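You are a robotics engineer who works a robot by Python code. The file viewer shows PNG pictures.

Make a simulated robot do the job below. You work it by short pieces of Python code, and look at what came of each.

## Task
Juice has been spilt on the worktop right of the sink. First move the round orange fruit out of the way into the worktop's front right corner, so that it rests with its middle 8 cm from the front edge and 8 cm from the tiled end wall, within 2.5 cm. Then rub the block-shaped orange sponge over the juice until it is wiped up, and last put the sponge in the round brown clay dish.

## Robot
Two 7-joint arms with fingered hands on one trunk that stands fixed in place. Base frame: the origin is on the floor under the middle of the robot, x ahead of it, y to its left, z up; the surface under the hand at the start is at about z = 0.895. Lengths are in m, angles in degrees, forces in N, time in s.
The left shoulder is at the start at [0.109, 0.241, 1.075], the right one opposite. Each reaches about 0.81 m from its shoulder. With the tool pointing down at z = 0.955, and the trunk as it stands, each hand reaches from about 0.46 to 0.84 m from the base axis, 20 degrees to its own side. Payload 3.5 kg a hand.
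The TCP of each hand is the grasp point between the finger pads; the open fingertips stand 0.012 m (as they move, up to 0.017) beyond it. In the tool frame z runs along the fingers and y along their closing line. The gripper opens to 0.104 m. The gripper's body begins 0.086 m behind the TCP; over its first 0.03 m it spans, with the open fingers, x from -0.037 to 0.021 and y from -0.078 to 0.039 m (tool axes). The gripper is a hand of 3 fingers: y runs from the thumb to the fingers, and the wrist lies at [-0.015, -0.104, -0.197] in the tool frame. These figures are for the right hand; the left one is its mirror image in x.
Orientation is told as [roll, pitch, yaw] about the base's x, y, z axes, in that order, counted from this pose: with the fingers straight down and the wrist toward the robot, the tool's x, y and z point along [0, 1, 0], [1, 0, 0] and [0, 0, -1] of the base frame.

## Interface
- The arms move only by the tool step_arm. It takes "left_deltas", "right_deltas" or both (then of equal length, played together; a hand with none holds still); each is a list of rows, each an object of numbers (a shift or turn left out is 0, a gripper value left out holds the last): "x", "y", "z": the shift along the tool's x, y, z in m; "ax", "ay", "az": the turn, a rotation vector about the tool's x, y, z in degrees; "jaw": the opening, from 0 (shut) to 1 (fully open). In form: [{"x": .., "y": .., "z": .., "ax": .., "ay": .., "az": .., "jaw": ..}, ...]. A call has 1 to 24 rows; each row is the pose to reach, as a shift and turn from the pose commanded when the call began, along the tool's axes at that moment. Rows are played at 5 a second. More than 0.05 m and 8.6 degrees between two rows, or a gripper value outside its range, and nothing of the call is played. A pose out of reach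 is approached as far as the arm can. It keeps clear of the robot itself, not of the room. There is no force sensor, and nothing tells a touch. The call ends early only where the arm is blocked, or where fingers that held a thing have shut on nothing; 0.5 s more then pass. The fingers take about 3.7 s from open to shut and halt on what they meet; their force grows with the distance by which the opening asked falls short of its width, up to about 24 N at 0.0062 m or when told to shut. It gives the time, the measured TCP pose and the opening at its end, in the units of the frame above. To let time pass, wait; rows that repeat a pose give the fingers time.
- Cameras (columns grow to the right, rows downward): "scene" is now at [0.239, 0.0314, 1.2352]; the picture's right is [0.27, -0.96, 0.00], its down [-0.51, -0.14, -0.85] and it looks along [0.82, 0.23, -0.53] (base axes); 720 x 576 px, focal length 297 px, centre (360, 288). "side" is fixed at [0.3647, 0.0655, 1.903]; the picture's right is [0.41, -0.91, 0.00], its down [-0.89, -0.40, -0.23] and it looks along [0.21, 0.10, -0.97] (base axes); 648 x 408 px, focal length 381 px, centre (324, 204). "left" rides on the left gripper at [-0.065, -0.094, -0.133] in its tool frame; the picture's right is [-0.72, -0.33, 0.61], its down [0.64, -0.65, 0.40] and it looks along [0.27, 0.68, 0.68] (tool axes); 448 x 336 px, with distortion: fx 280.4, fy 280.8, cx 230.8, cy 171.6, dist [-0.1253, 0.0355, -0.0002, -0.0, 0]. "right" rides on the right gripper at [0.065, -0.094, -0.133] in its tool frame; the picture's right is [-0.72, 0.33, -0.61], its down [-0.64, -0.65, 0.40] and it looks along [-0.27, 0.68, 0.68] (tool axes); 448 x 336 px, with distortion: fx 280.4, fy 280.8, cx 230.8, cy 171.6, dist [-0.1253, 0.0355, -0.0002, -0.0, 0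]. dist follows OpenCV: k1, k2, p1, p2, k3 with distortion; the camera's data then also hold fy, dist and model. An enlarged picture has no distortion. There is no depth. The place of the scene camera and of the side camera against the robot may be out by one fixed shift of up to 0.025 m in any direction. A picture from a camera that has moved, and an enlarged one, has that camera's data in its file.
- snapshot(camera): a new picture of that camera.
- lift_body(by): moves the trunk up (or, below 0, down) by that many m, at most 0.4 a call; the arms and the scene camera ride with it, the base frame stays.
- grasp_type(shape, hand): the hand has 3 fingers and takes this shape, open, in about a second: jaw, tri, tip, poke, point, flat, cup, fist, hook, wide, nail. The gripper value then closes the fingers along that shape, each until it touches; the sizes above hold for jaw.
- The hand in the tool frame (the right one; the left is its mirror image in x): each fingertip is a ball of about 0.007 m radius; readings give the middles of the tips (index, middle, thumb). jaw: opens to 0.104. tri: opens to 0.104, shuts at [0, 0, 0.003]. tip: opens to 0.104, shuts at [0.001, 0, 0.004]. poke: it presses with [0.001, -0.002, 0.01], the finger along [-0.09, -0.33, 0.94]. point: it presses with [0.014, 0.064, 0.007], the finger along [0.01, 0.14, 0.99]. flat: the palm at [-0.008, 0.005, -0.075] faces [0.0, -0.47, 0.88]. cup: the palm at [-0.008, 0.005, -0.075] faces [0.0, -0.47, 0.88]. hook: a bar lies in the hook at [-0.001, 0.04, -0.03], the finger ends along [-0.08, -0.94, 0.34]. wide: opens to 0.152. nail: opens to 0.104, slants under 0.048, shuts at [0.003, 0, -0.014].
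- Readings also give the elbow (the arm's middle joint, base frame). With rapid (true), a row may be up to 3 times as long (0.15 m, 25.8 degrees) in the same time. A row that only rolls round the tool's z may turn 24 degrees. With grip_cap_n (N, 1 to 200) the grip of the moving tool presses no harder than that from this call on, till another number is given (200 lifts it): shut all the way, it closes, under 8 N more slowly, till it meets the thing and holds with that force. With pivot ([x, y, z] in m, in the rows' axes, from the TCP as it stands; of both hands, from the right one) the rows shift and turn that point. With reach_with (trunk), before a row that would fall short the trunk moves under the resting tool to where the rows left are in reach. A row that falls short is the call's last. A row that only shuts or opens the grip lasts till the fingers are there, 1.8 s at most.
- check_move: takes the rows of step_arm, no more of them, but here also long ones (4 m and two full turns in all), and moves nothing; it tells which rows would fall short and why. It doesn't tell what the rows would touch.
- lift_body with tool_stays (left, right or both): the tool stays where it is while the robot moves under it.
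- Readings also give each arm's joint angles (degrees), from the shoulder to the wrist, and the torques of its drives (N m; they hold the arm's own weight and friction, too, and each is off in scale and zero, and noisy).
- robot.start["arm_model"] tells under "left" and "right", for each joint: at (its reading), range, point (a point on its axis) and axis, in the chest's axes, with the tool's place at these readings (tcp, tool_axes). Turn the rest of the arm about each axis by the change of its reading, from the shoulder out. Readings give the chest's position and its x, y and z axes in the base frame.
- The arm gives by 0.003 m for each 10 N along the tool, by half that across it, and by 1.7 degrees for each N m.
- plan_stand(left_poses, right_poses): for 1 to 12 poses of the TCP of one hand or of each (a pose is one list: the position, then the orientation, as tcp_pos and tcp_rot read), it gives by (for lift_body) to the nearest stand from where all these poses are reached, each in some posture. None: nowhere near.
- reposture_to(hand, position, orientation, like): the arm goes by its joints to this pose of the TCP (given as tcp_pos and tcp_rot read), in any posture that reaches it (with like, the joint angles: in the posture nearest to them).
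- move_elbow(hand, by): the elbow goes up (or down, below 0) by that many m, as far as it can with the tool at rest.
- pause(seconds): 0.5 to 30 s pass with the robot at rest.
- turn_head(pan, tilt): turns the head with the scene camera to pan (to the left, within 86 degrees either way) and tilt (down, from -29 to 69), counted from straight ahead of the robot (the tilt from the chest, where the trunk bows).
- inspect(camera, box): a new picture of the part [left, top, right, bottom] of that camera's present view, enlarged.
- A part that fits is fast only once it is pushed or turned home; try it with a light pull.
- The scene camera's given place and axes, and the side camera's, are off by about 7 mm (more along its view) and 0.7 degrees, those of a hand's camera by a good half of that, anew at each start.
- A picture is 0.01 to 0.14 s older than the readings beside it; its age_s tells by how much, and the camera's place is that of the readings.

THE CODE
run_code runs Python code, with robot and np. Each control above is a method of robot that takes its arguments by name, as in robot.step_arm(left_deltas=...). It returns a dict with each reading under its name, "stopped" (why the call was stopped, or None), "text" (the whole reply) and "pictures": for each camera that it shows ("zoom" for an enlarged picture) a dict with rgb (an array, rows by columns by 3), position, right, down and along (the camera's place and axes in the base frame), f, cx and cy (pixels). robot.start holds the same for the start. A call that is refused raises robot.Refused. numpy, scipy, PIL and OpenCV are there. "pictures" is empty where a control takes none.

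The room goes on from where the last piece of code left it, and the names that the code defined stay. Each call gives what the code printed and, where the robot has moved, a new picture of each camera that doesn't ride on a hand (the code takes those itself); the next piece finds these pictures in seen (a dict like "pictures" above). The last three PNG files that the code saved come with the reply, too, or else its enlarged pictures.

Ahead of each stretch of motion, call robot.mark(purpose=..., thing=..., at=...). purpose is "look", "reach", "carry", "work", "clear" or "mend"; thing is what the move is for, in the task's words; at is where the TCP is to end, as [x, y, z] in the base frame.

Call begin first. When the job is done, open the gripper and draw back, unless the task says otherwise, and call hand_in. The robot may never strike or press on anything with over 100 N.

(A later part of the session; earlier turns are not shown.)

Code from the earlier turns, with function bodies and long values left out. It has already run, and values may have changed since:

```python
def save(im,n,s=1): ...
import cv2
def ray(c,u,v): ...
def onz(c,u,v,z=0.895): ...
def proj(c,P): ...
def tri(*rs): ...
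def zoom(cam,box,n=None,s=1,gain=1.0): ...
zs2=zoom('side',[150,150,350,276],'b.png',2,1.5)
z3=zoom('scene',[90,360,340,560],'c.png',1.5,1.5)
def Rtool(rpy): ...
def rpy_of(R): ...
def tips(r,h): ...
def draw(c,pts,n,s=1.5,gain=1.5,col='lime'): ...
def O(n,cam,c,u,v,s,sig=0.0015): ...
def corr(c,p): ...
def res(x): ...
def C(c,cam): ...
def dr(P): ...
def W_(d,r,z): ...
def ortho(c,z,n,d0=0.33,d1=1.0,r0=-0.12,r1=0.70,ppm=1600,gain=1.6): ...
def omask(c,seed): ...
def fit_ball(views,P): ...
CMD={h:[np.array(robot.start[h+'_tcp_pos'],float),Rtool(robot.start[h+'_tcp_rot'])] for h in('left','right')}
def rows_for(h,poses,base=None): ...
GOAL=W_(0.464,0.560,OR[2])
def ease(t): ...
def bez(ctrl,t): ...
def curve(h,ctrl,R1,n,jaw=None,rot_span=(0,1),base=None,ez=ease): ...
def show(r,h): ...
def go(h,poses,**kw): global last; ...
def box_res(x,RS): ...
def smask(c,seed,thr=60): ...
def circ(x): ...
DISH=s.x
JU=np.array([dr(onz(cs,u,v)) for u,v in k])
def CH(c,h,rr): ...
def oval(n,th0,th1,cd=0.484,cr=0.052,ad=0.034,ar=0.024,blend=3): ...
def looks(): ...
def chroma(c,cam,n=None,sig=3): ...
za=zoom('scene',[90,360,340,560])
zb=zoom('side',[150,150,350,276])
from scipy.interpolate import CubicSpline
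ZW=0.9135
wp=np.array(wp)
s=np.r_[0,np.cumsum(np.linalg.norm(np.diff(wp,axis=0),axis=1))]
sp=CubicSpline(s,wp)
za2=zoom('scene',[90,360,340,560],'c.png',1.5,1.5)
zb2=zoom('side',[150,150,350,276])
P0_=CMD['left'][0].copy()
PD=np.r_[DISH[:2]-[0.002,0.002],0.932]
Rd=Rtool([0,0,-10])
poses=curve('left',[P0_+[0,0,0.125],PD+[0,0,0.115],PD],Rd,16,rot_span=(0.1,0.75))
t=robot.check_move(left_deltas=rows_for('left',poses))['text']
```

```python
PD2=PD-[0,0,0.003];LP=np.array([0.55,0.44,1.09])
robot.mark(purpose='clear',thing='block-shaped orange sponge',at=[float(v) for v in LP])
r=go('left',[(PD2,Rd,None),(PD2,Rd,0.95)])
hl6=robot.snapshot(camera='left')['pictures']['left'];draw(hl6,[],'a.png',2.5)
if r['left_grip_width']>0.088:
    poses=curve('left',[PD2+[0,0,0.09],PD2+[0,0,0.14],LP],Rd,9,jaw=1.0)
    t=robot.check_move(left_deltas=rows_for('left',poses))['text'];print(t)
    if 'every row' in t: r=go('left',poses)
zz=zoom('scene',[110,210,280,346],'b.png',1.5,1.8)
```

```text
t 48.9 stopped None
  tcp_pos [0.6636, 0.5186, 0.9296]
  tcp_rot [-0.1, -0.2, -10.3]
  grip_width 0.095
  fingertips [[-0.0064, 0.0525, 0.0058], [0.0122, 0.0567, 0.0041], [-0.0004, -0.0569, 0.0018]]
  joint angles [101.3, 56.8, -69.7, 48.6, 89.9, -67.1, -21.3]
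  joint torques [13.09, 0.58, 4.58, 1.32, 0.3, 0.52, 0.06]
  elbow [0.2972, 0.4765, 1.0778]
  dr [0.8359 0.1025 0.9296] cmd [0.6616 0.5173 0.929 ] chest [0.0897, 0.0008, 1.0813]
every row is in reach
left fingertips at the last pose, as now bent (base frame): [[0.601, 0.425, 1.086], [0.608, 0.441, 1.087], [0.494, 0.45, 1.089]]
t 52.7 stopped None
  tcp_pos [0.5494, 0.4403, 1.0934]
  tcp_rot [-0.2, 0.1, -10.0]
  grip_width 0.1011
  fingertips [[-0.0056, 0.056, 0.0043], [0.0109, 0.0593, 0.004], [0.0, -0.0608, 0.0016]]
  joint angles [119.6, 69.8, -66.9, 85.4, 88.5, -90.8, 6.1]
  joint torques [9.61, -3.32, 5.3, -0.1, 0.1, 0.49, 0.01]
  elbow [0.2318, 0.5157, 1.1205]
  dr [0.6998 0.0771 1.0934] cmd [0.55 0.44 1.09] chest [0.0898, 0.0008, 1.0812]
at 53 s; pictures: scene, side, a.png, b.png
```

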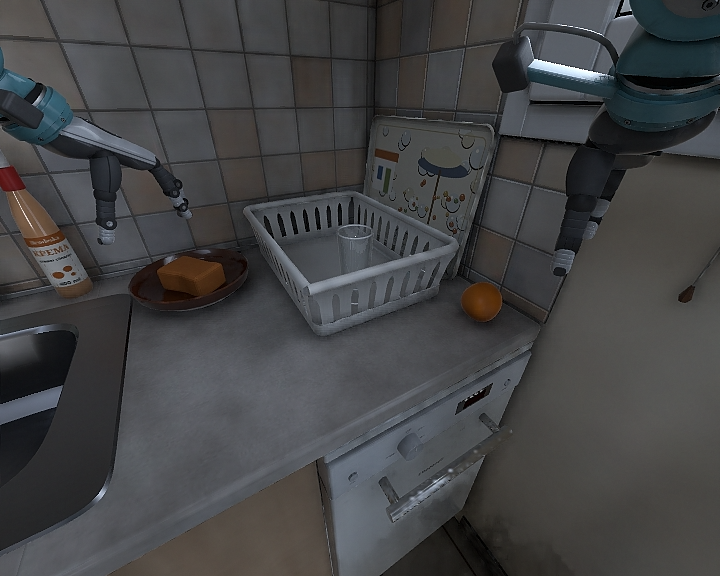

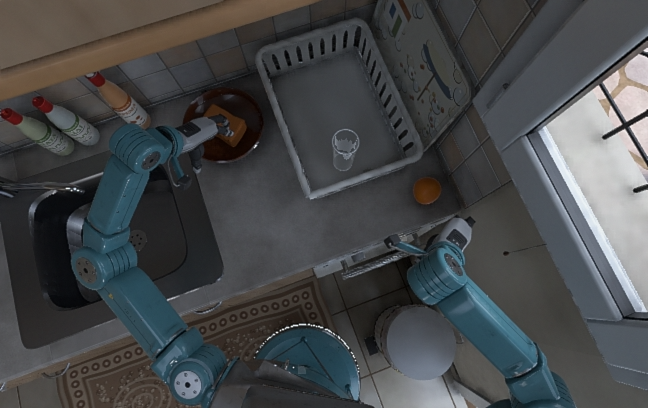

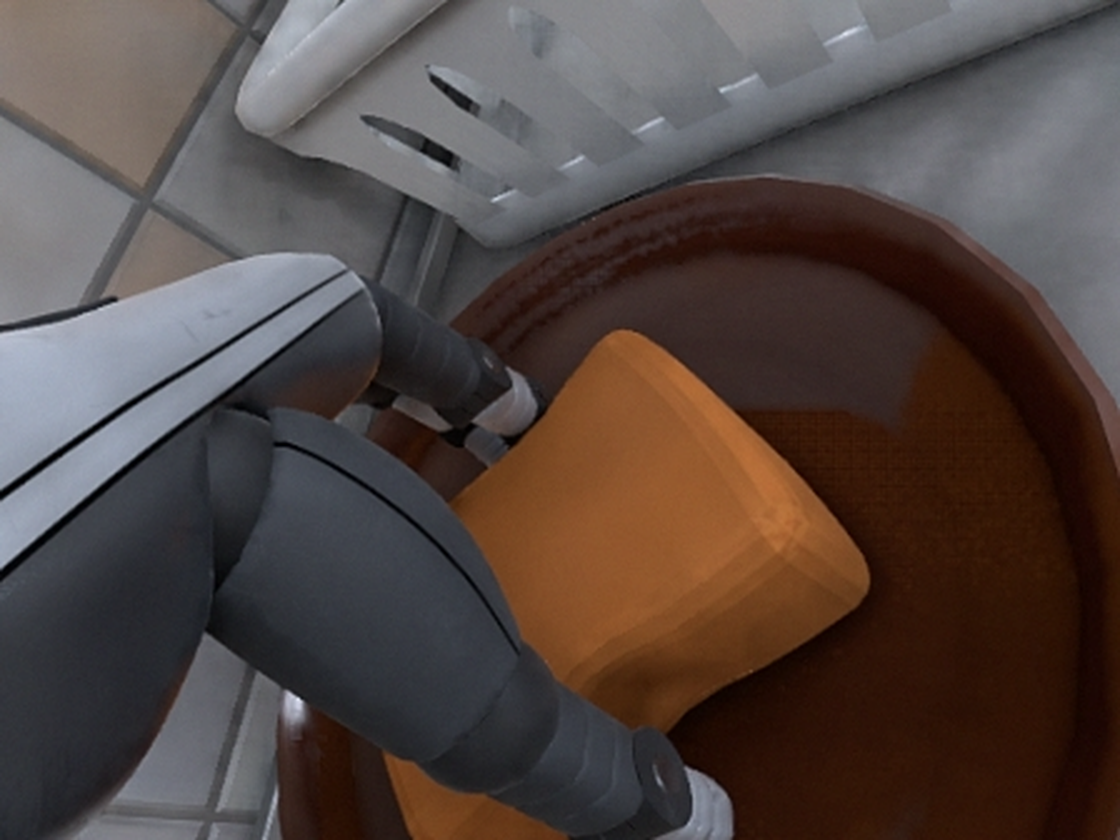

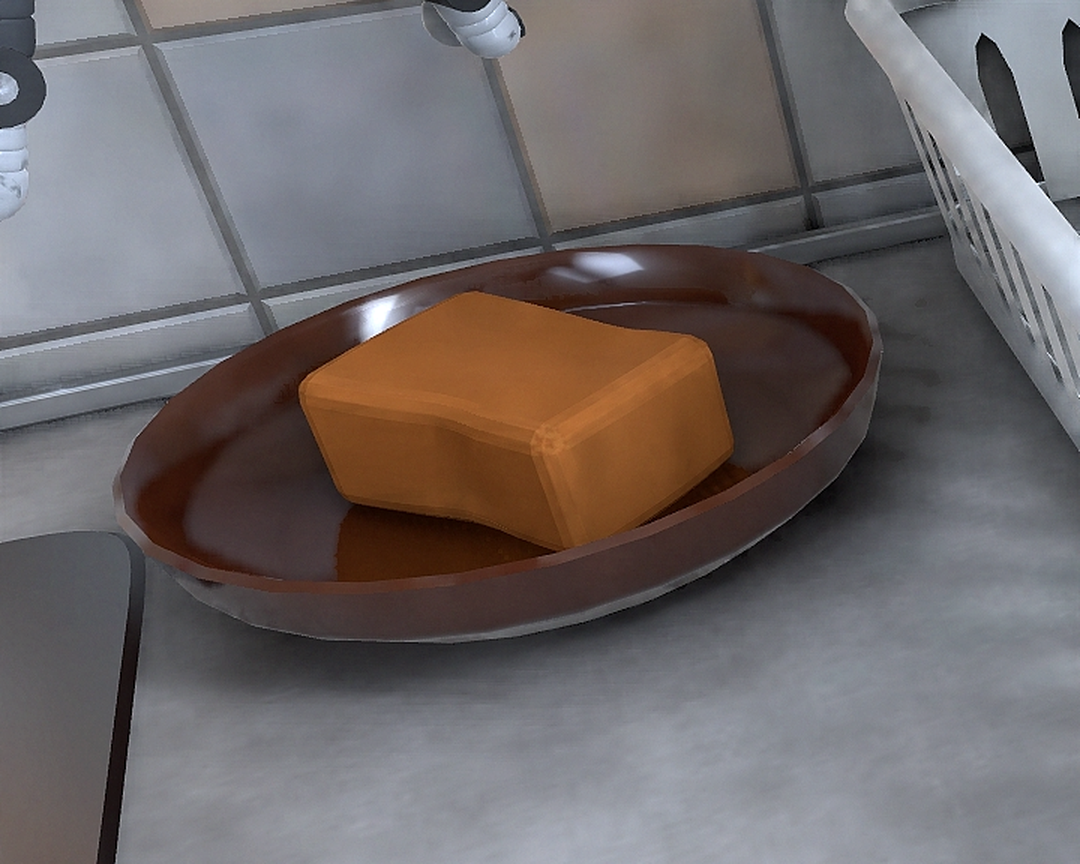

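```python
zo1=zoom('scene',[400,240,570,376]);zo2=zoom('side',[350,150,490,238])
b=fit_ball([C(zo1,'scene'),C(zo2,'side')],GOAL);q=dr(b[0][:3]);print('from front',q[0]-0.384,'from wall',0.641-q[1],q[2])
za3=zoom('scene',[90,360,340,560],'a.png',1.5,1.5);chroma(za3,'scene')
zf2=zoom('side',[160,60,500,290]);ortho(C(zf2,'side'),0.895,'b.png')
```

```text
from front 0.0796976516661888 from wall 0.08487293634053406 0.9310328220529098
scene inside -0.0729769 -0.053953968 ring -0.073089205
at 57 s; pictures: a.png, b.png
```

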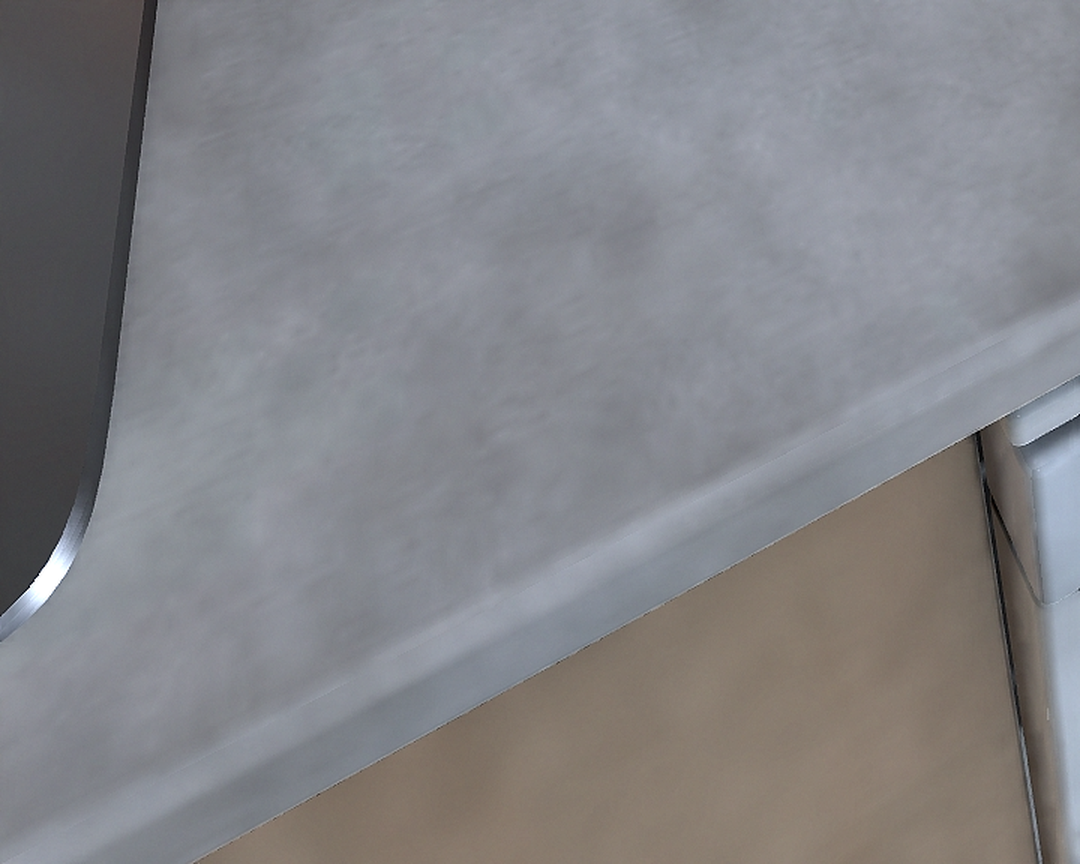

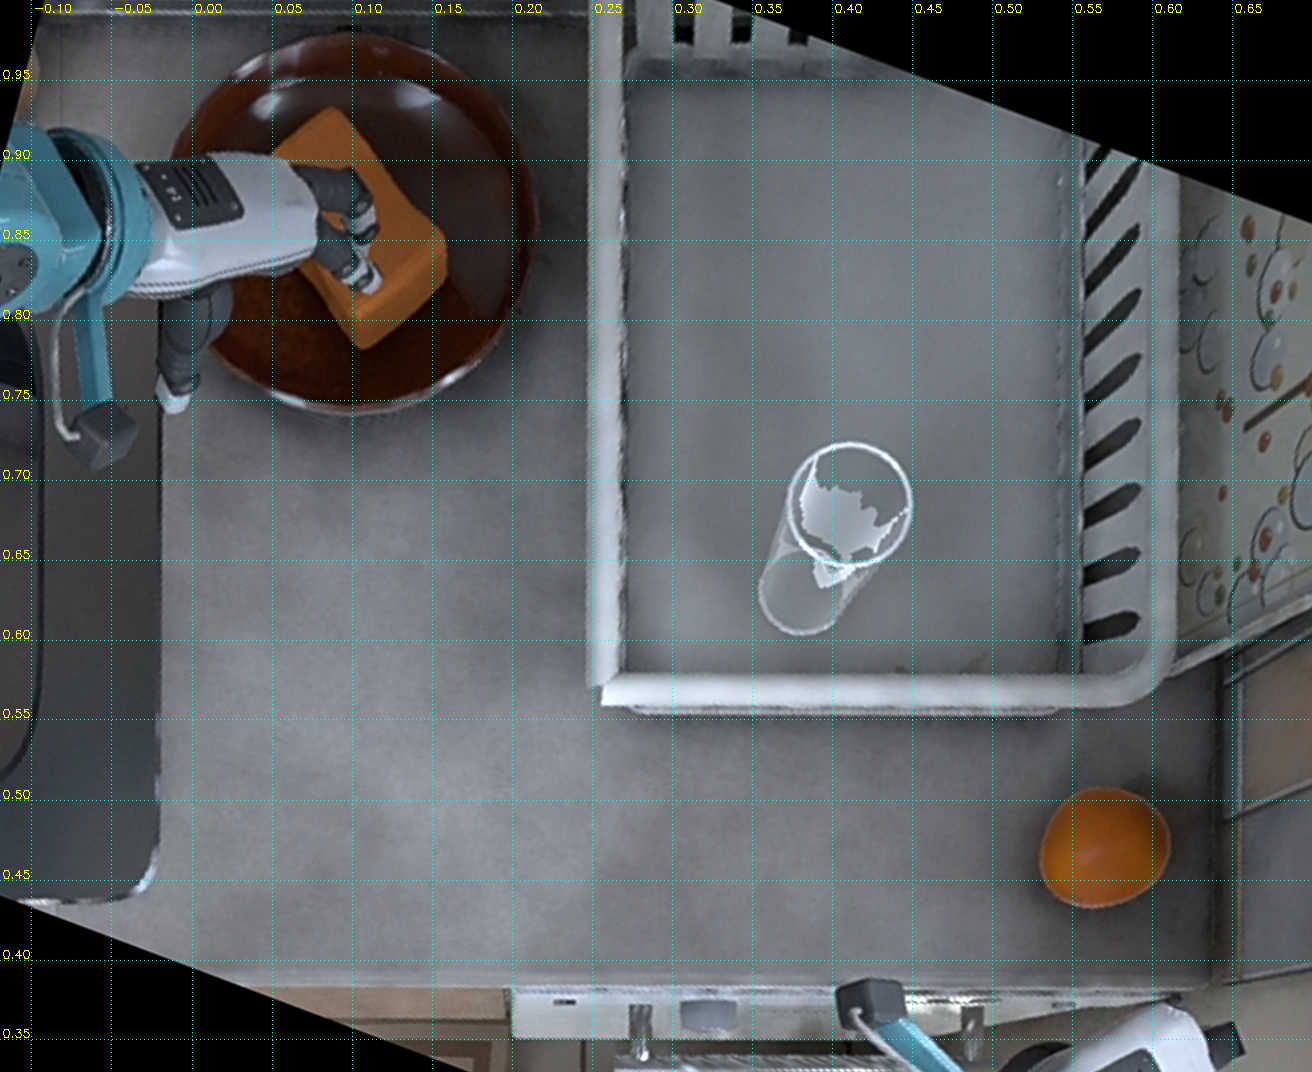

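Request:
hand_in()

```text
Handed in.
```

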